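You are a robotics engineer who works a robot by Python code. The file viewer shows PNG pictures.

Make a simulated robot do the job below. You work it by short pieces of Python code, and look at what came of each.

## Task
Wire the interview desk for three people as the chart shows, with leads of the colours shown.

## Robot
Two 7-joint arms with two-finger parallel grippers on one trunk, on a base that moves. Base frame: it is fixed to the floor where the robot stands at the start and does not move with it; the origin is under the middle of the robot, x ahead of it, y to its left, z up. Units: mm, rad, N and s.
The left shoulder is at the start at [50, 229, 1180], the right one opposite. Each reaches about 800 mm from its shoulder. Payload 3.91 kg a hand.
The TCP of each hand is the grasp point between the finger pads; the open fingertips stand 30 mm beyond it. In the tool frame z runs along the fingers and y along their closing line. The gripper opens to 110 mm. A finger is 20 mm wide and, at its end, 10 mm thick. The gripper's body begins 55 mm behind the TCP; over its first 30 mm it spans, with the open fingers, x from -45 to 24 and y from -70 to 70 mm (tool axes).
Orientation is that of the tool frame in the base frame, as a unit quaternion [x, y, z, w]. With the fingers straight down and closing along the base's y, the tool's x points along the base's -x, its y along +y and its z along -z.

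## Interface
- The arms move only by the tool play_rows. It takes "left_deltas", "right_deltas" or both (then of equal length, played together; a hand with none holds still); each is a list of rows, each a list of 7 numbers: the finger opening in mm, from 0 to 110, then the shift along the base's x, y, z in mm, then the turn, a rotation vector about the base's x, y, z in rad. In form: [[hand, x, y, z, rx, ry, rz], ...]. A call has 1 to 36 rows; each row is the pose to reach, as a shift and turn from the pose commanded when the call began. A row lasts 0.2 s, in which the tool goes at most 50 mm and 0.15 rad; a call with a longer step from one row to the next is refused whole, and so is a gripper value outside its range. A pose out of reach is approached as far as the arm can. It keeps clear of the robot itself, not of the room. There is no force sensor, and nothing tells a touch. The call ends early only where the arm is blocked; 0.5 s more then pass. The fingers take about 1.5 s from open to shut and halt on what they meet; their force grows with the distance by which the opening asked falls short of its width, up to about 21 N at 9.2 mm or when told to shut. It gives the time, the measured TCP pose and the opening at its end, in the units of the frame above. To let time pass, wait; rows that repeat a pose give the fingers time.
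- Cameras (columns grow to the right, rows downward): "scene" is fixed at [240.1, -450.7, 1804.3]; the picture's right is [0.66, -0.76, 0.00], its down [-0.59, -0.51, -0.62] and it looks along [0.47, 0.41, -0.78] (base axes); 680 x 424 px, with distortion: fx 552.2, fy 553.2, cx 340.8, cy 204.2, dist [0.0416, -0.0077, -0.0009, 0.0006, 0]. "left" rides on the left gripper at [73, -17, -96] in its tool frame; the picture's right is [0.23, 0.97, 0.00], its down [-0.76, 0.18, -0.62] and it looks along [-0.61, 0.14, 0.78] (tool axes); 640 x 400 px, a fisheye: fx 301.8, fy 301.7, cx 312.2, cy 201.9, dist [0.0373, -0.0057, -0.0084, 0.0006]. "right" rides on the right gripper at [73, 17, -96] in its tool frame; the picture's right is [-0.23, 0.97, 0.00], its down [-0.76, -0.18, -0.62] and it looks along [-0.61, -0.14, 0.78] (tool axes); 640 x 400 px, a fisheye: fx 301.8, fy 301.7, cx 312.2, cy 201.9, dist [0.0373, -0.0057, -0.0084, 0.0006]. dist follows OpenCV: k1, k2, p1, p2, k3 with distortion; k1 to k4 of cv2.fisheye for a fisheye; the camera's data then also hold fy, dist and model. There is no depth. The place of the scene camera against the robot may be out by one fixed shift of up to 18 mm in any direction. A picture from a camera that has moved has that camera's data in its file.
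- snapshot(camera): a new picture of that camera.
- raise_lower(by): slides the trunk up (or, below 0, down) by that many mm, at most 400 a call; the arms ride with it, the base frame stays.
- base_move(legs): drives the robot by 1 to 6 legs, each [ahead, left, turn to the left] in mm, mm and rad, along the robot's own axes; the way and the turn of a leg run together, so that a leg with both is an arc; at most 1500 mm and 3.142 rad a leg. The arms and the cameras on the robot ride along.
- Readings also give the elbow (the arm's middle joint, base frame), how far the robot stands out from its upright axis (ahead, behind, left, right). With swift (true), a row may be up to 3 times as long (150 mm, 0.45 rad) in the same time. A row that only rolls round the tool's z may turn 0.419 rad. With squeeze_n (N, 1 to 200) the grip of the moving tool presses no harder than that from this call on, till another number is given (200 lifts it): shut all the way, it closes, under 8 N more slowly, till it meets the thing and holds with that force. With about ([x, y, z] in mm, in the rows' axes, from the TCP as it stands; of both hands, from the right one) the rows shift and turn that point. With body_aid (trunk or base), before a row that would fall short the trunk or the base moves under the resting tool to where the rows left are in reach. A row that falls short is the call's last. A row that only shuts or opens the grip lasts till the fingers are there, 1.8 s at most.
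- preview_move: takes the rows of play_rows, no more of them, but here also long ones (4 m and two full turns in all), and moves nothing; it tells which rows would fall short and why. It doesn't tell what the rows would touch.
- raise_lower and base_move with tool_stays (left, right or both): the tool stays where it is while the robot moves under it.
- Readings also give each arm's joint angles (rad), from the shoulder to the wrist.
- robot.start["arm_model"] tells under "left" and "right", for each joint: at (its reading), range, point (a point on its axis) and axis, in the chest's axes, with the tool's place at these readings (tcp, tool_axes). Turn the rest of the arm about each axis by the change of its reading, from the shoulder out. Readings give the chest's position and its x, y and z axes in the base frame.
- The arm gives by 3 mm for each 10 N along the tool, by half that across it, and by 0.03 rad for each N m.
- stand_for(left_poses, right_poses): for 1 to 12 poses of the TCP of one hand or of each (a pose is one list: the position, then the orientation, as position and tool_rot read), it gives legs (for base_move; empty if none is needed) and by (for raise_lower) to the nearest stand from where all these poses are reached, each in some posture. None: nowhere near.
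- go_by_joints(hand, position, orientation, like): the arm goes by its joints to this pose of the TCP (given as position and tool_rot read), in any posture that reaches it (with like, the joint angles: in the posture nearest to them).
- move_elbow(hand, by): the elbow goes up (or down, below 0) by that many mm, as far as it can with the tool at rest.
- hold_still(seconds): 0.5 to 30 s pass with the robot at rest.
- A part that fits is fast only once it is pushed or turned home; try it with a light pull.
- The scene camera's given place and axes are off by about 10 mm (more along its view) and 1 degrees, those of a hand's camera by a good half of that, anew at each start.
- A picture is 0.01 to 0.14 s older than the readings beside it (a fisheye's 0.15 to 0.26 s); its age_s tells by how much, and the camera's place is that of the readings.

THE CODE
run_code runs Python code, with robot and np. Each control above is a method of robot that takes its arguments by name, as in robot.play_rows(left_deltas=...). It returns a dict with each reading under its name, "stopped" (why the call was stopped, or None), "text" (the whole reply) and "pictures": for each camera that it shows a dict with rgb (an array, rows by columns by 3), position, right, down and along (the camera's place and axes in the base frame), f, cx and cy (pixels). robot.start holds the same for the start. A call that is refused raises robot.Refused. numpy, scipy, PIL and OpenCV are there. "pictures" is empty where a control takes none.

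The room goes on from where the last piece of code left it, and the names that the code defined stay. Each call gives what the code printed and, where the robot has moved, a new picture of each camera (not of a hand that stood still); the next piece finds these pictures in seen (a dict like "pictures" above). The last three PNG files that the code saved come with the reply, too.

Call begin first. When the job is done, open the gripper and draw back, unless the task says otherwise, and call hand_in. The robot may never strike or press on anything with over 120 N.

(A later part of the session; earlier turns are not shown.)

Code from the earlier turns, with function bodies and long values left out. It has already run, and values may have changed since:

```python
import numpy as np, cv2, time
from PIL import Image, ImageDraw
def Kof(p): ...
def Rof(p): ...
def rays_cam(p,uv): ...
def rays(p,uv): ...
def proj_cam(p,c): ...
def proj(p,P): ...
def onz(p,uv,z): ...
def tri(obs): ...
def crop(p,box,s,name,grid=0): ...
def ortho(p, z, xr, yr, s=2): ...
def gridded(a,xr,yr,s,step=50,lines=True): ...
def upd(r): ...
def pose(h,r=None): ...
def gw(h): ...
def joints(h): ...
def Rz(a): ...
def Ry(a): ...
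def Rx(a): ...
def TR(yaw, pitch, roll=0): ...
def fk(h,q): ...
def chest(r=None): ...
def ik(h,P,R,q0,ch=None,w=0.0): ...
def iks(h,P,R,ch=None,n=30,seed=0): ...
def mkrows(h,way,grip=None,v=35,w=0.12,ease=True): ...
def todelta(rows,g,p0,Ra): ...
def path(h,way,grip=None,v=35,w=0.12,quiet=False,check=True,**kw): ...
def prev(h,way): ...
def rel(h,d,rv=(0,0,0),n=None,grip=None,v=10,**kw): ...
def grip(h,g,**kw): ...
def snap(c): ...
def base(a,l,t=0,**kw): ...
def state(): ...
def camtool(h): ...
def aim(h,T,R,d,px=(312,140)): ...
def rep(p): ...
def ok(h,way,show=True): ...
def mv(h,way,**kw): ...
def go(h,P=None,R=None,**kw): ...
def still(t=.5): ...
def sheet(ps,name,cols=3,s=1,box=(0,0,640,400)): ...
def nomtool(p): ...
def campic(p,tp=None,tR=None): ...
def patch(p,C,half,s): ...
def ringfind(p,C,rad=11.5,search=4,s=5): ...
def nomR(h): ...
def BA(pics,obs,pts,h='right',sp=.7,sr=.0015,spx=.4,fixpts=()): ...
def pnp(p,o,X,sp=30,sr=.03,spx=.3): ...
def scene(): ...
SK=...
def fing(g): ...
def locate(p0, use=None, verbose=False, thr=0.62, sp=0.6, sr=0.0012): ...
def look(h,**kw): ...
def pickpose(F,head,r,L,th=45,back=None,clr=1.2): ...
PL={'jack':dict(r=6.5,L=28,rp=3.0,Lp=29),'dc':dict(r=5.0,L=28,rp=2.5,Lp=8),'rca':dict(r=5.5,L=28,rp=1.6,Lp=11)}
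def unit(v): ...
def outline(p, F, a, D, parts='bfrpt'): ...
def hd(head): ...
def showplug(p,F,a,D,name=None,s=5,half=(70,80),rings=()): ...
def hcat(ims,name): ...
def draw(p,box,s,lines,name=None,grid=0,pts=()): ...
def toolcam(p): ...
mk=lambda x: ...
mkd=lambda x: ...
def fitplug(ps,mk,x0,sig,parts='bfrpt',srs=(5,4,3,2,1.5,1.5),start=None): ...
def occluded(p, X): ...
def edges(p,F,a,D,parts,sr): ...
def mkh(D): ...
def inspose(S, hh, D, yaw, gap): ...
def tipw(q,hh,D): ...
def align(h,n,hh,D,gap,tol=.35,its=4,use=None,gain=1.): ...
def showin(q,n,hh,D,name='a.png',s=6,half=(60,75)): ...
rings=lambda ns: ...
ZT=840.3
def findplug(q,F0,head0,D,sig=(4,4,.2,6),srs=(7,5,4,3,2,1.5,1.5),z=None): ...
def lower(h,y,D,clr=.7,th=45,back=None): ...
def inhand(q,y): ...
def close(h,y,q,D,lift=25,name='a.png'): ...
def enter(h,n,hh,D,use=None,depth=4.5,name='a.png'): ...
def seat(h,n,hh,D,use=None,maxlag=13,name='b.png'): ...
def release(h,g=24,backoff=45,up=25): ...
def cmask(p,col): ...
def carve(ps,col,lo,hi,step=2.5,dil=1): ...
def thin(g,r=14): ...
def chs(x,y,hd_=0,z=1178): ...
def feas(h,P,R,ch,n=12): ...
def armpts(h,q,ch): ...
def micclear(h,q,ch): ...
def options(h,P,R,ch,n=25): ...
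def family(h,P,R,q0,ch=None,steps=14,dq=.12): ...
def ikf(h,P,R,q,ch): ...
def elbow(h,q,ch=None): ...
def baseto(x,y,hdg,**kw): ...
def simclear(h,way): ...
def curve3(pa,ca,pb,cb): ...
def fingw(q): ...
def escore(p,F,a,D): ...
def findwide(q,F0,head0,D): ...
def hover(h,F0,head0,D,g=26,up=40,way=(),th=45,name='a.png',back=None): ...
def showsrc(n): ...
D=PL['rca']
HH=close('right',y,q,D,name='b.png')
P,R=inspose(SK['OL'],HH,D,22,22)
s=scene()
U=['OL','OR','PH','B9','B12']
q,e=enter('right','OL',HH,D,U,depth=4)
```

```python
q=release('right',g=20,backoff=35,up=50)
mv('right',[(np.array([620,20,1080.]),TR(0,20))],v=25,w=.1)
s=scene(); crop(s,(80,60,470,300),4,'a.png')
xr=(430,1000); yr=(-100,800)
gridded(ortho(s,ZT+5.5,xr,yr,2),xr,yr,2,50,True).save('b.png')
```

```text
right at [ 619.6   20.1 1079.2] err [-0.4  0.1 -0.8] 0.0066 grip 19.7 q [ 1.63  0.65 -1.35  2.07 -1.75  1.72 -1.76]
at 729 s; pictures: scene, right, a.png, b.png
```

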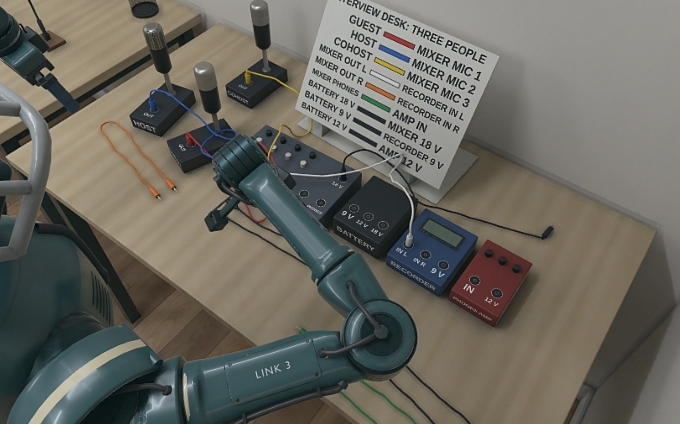

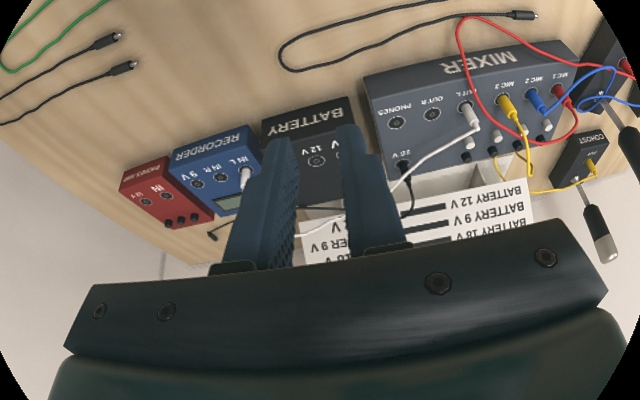

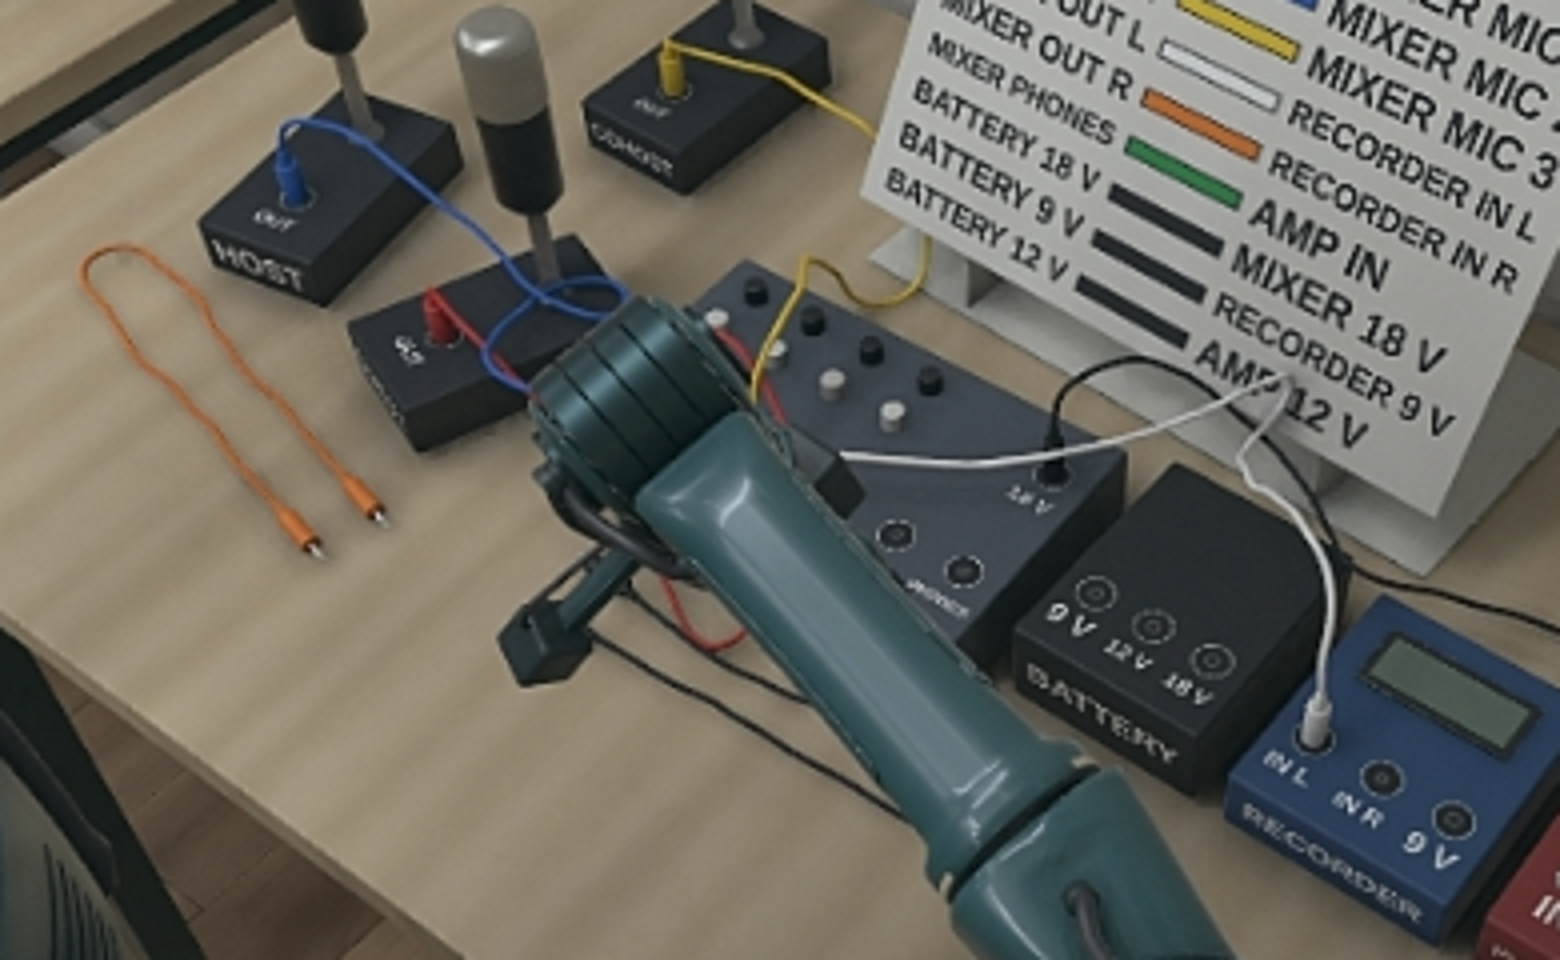

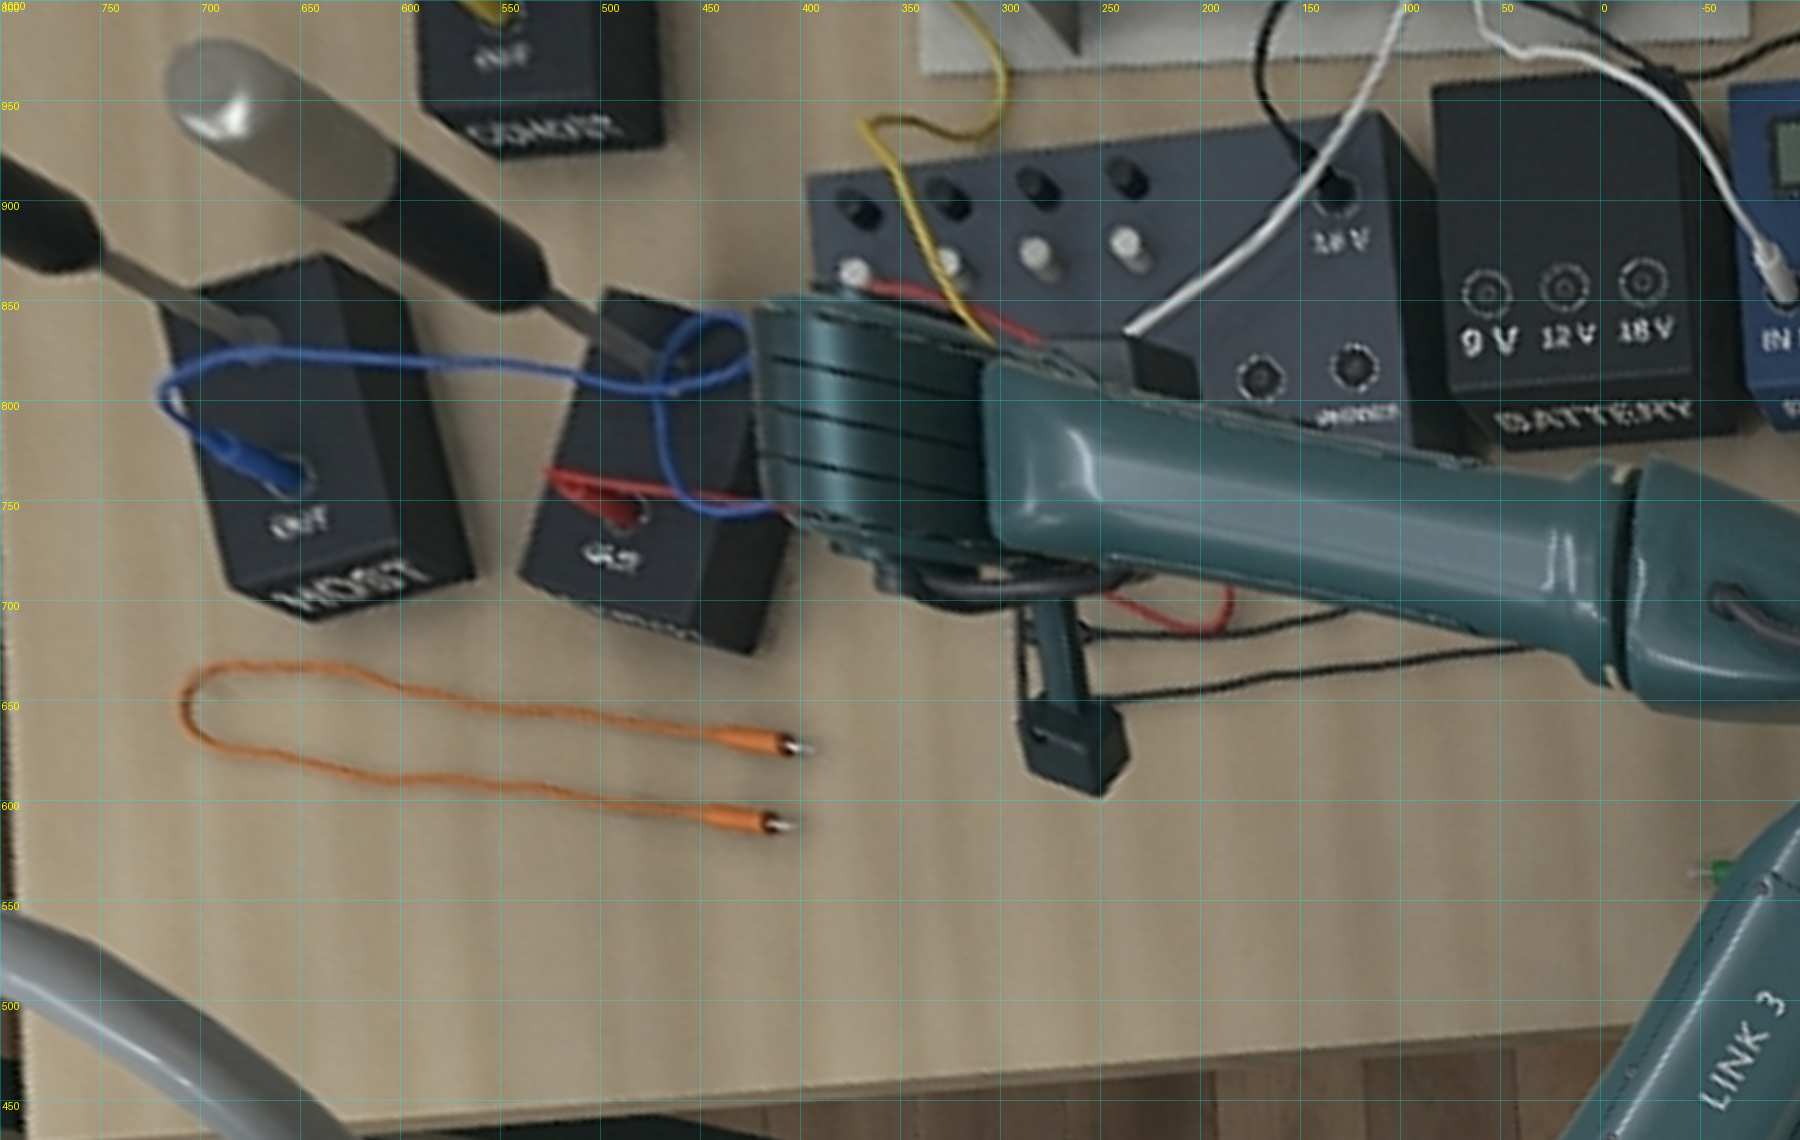

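```python
mv('right',[(np.array([520,-270,1130.]),TR(0,15))],v=35,w=.1)
D=PL['rca']
P,R=pickpose(np.array([588,413.]),-96,D['r'],D['L'],45,None,clr=.7); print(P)
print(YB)
for yaw in (-25,-15,-5,5):
    Pi,Ri=inspose(SK['OR'],HH,D,yaw,22)
    print(yaw,ok('left',[(np.array([560,470,1060.]),TR(50,-20)),(P+[0,0,40],R),(P,R),(np.array([600,380,980.]),TR(60,-15)),(np.array([700,200,1020.]),TR(5,40)),(Pi,Ri),(Pi-[0,0,36],Ri)]))
for n in ['pickpose','align','inhand','mkh','tipw','ikf','family','micclear','simclear','look']: showsrc(n)
```

```text
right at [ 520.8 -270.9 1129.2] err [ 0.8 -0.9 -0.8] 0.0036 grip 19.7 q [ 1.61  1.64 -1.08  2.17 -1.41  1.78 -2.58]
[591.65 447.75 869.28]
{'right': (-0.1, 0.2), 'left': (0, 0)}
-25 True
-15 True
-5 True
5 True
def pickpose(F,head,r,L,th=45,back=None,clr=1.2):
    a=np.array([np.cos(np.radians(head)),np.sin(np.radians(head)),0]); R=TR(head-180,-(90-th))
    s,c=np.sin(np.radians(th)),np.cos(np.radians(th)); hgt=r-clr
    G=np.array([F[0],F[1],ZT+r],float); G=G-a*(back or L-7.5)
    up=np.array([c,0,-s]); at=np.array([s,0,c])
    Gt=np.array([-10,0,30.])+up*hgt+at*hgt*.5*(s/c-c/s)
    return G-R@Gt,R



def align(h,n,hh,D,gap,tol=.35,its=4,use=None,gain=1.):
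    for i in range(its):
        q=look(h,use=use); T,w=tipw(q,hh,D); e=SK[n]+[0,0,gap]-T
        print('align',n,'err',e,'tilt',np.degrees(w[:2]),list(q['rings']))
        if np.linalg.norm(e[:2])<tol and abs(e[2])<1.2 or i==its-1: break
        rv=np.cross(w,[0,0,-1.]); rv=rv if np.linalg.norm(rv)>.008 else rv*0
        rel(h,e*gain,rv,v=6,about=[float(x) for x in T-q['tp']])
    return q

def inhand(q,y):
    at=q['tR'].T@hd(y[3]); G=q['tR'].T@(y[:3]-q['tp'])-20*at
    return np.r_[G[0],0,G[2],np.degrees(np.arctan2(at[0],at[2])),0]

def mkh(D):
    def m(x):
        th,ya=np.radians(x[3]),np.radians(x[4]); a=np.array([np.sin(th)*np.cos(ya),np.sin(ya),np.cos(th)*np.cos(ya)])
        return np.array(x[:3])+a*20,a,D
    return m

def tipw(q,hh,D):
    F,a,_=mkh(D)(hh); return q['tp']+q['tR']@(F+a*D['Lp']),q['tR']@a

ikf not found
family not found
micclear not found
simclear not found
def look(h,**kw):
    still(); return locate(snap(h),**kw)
at 731 s; pictures: scene, right
```

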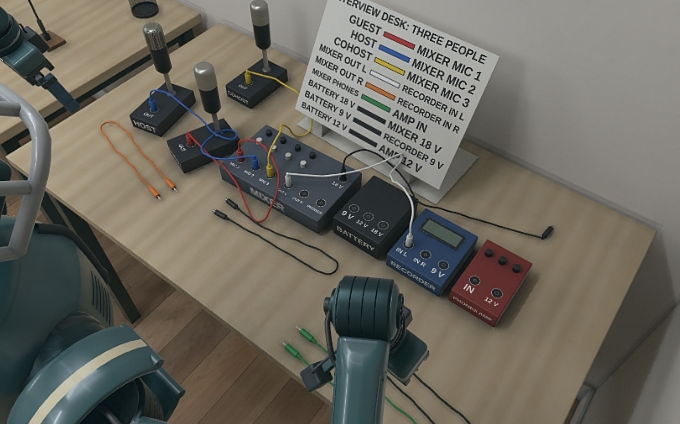

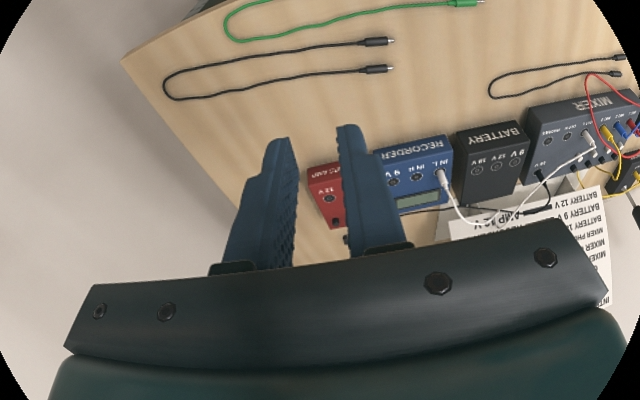

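```python
y,q=hover('left',[588,413],-96,D,g=24,way=[(np.array([560,470,1060.]),TR(50,-20))])
```

```text
left at [590.9 447.6 910.6] err [-0.75 -0.15  1.32] 0.0067 grip 24.1 q [ 1.48  1.3  -1.87  1.62 -0.76  1.15 -1.7 ]
plug [587.44 412.54 845.92 -97.61] (0.09, np.float64(1.85)) ['GU']
at 739 s; pictures: scene, left, a.png
```

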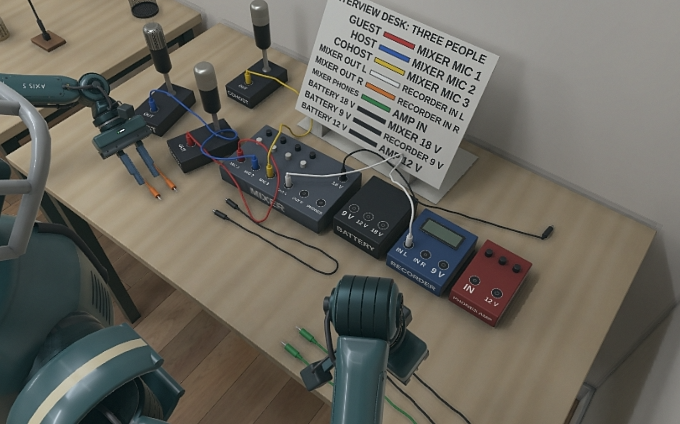

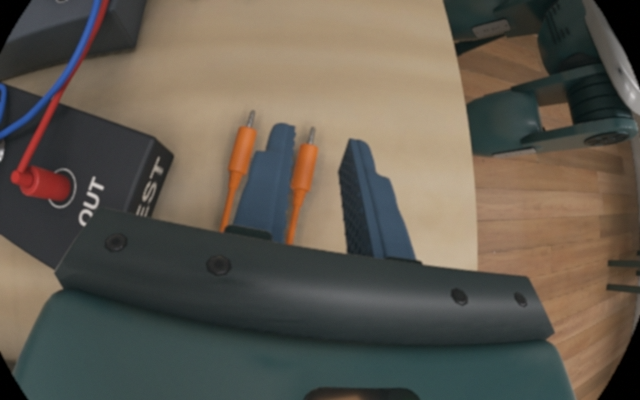

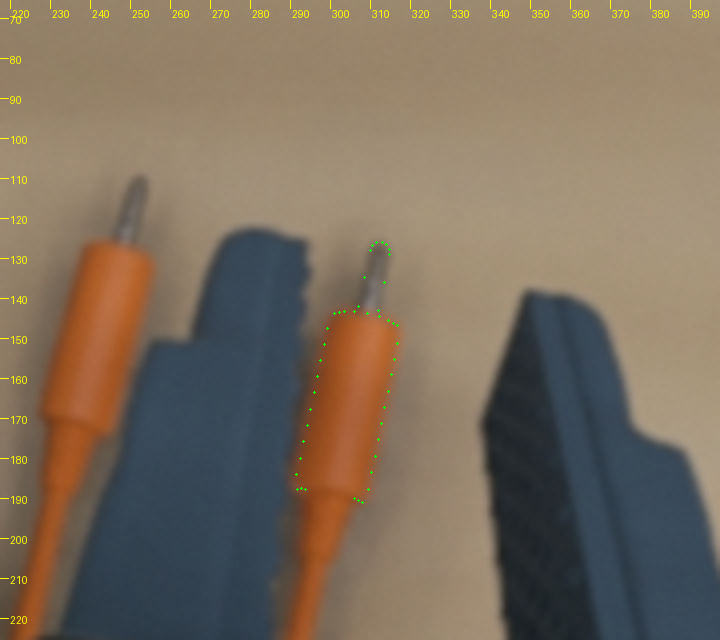

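```python
y,q=lower('left',y,D); HH=close('left',y,q,D,name='b.png')
still(); pb=toolcam(snap('left'))
h0=HH.copy(); print(fitplug([pb],mkh(D),h0,[.3,1.5,.4,.25,2],'bfr'))
```

```text
lower [587.51 413.43 845.92 -97.48] 0.07 d [-0.43  1.33 -8.52] [ 0.2   0.03 -0.1 ]
lower [587.61 412.98 845.92 -97.64] 0.2 d [-0.38 -0.46 -0.42] [ 0.23  0.07 -0.26]
grip 10.6 10.6 h0 [-6.    0.   27.71 44.78  0.  ] hh [-6.26 -0.25 27.4  44.83 -0.05] 0.46
(array([-6.27, -0.47, 27.25, 44.87,  0.34]), 0.28)
at 745 s; pictures: scene, left, b.png
```

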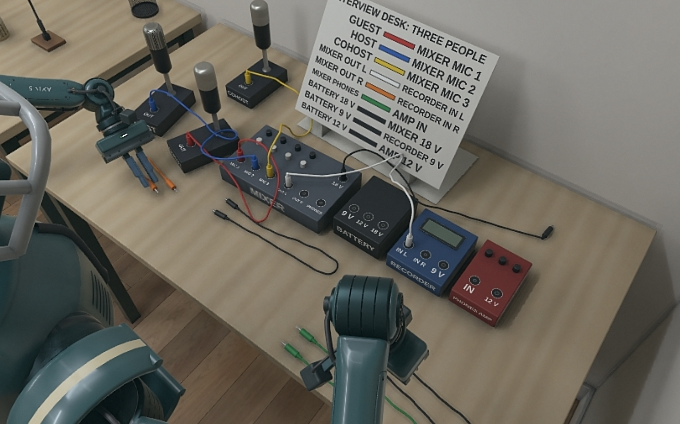

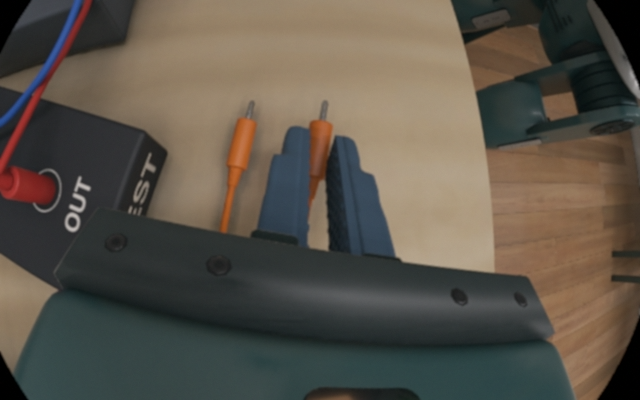

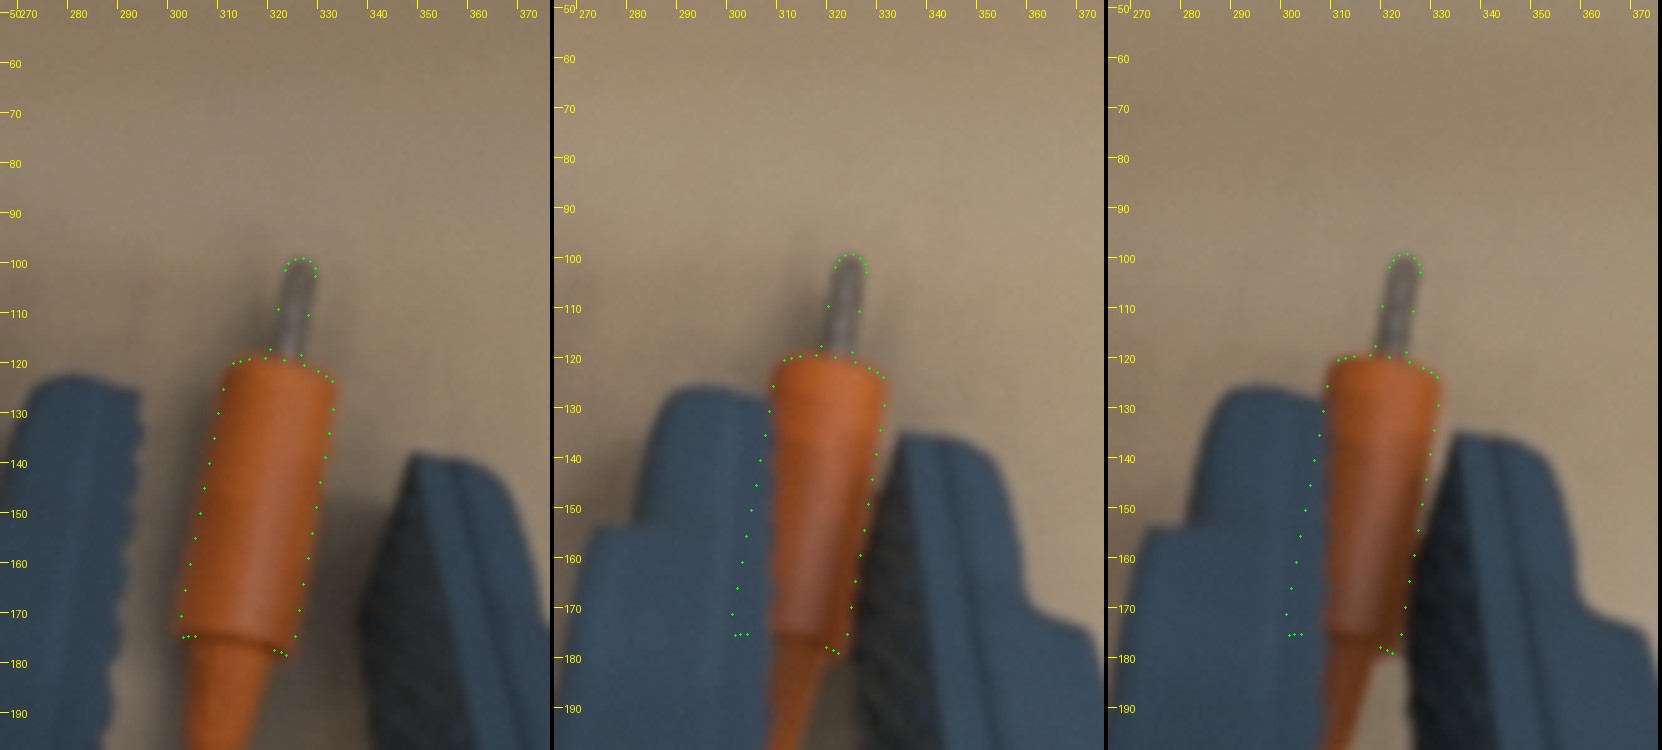

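```python
YB['left']=(-0.35,0.15)
HH,_=fitplug([pb],mkh(D),np.r_[HH[0],-.35,HH[2],HH[3],.15],[.3,.3,.4,.25,.3],'bfr'); print(HH)
Pi,Ri=inspose(SK['OR'],HH,D,-10,22)
mv('left',[(np.array([590,330,950.]),TR(70,-30)),(np.array([630,180,1000.]),TR(20,20)),(Pi+[-20,0,45],Ri),(Pi,Ri)],v=20,w=.09)
q=look('left',verbose=True); print(list(q['rings']), tipw(q,HH,D)[0]-SK['OR'])
s=scene(); crop(s,(80,60,470,300),4,'a.png')
```

```text
[-6.28 -0.43 27.26 44.87  0.15]
left at [762.2 147.7 960.8] err [-0.48  0.25 -0.24] 0.0108 grip 10.6 q [ 1.82  0.25 -2.13  1.67 -2.29  0.9  -1.47]
locate ['B12', 'B18', 'B9', 'OR', 'PH'] corr [-0.03 -0.14 -1.32] [0.07 0.18 0.04] res 0.1275
['B12', 'B18', 'B9', 'OR', 'PH'] [-0.41 -0.78 21.66]
at 755 s; pictures: scene, left, a.png
```

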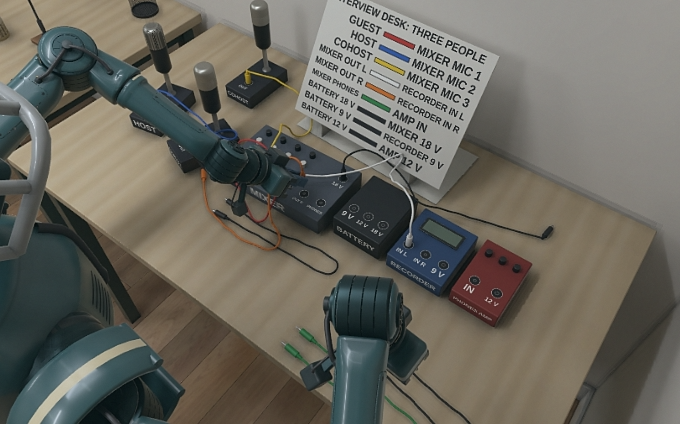

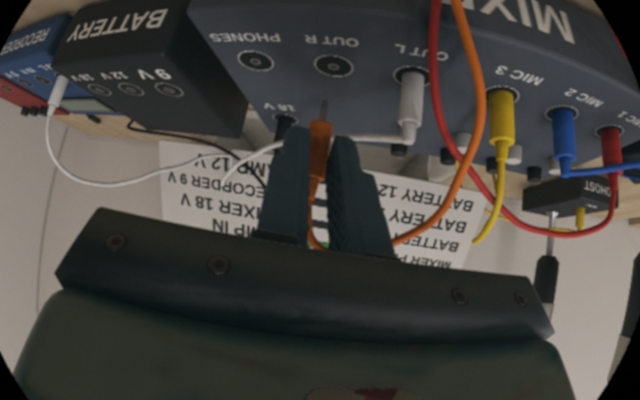

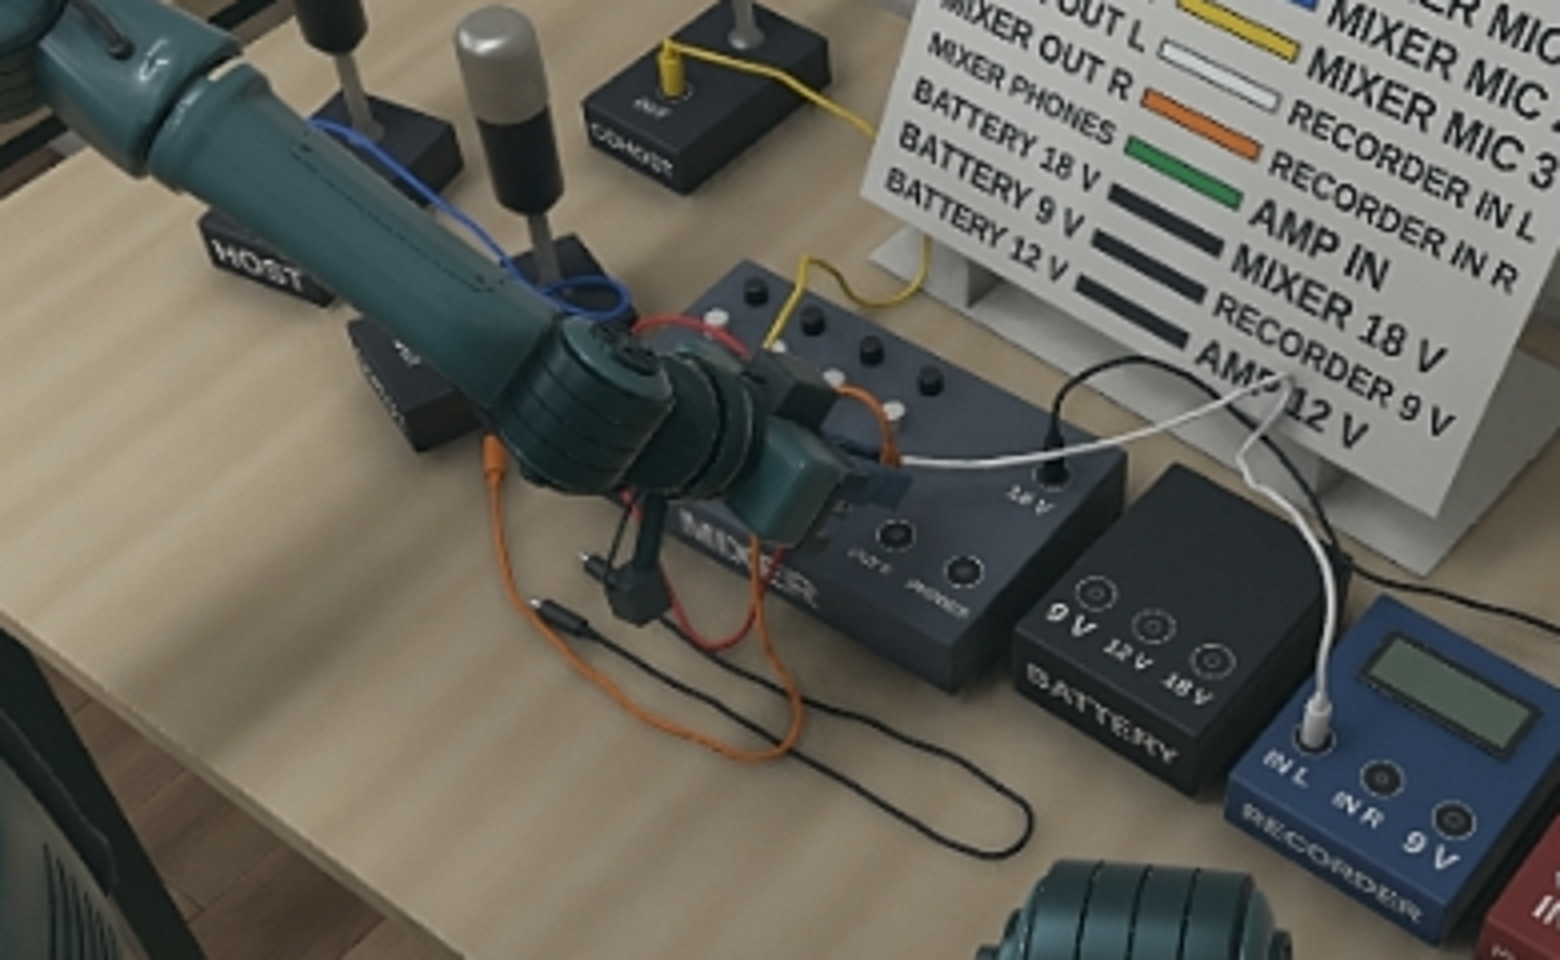

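```python
U=['OR','PH','B9','B12','B18']
q,e=enter('left','OR',HH,D,U,depth=4)
if e[2]<-2.2 and np.linalg.norm(e[:2])<1.3: seat('left','OR',HH,D,U)
```

```text
align OR err [  0.36   0.83 -12.72] tilt [ 0.15 -0.55] ['OR', 'PH', 'B9', 'B12', 'B18']
align OR err [-1.01 -0.28 -0.32] tilt [0.23 0.12] ['OR', 'PH', 'B9']
align OR err [-0.99 -0.3  -7.09] tilt [0.23 0.18] ['OR', 'PH', 'B9']
align OR err [ 0.82 -0.25  0.48] tilt [0.2  0.16] ['OR', 'PH', 'B9']
align OR err [0.08 0.3  0.25] tilt [0.24 0.18] ['OR', 'PH']
entered [ 0.33  0.19 -2.96] [0.32 0.2 ] ['OR', 'PH']
seat cmd -10.0 [-0.33  0.44 -7.26] [0.52 0.13] ['PH']
seat cmd -16.0 [ 0.82  0.08 -9.59] [0.96 0.11] ['PH']
seat cmd -21.9 [  0.68   0.01 -14.07] [ 1.11 -0.03] ['PH']
seat cmd -23.9 [  0.84  -0.11 -13.76] [ 1.33 -0.  ] []
done True after light pull [ -0.09   0.14 -14.06] ['PH']
at 769 s; pictures: scene, left, a.png, b.png
```

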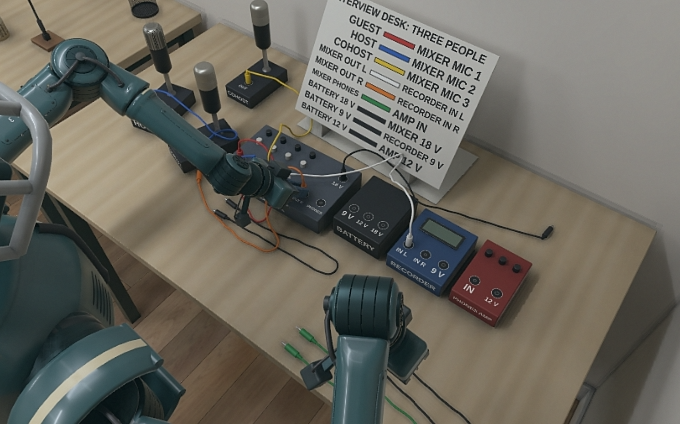

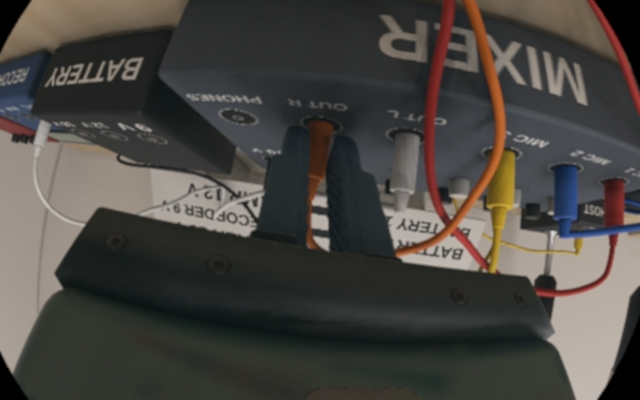

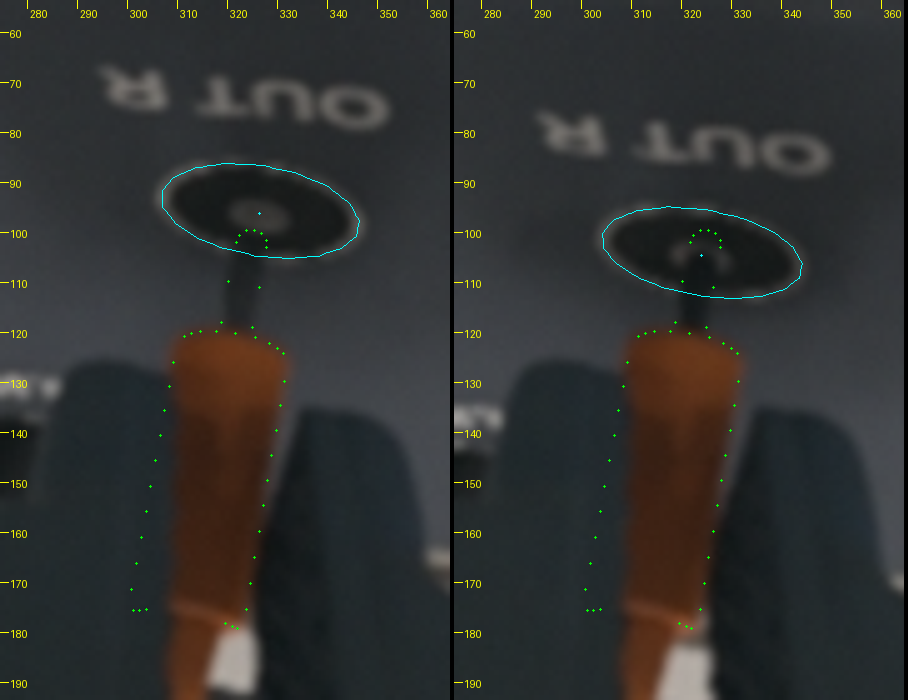

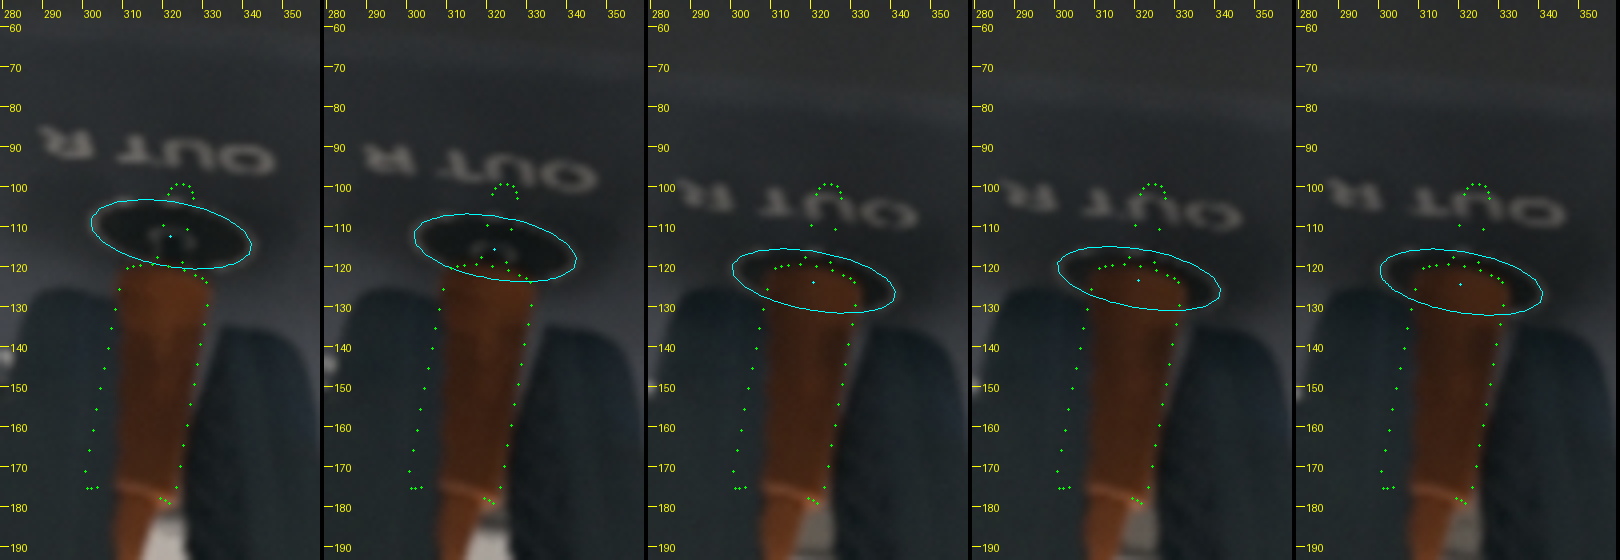

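```python
q=release('left',g=21,backoff=45,up=28)
mv('left',[(np.array([640,165,1040.]),TR(-5,35)),(np.array([560,330,1080.]),TR(0,10))],v=25,w=.1)
ql=look('left')
mv('left',[(np.array([503,485,1171.]),TR(0,15))],v=30,w=.1)
s=scene(); crop(s,(140,100,400,300),6,'a.png')
xr=(520,900); yr=(-50,550)
gridded(ortho(s,ZT+5.5,xr,yr,3),xr,yr,3,20,False).save('b.png')
Image.fromarray(ql['rgb']).resize((1600,1000),Image.BICUBIC).save('c.png')
```

```text
left at [ 559.5  329.8 1081.1] err [-0.5 -0.2  1.1] 0.0074 grip 20.8 q [ 2.25  0.95 -1.98  2.23 -1.34  1.4  -1.95]
left at [ 504.2  485.5 1170.3] err [ 1.2  0.5 -0.7] 0.0031 grip 20.8 q [ 2.52  1.49 -1.83  2.21 -1.26  1.88 -2.39]
at 779 s; pictures: scene, left, a.png, b.png, c.png
```

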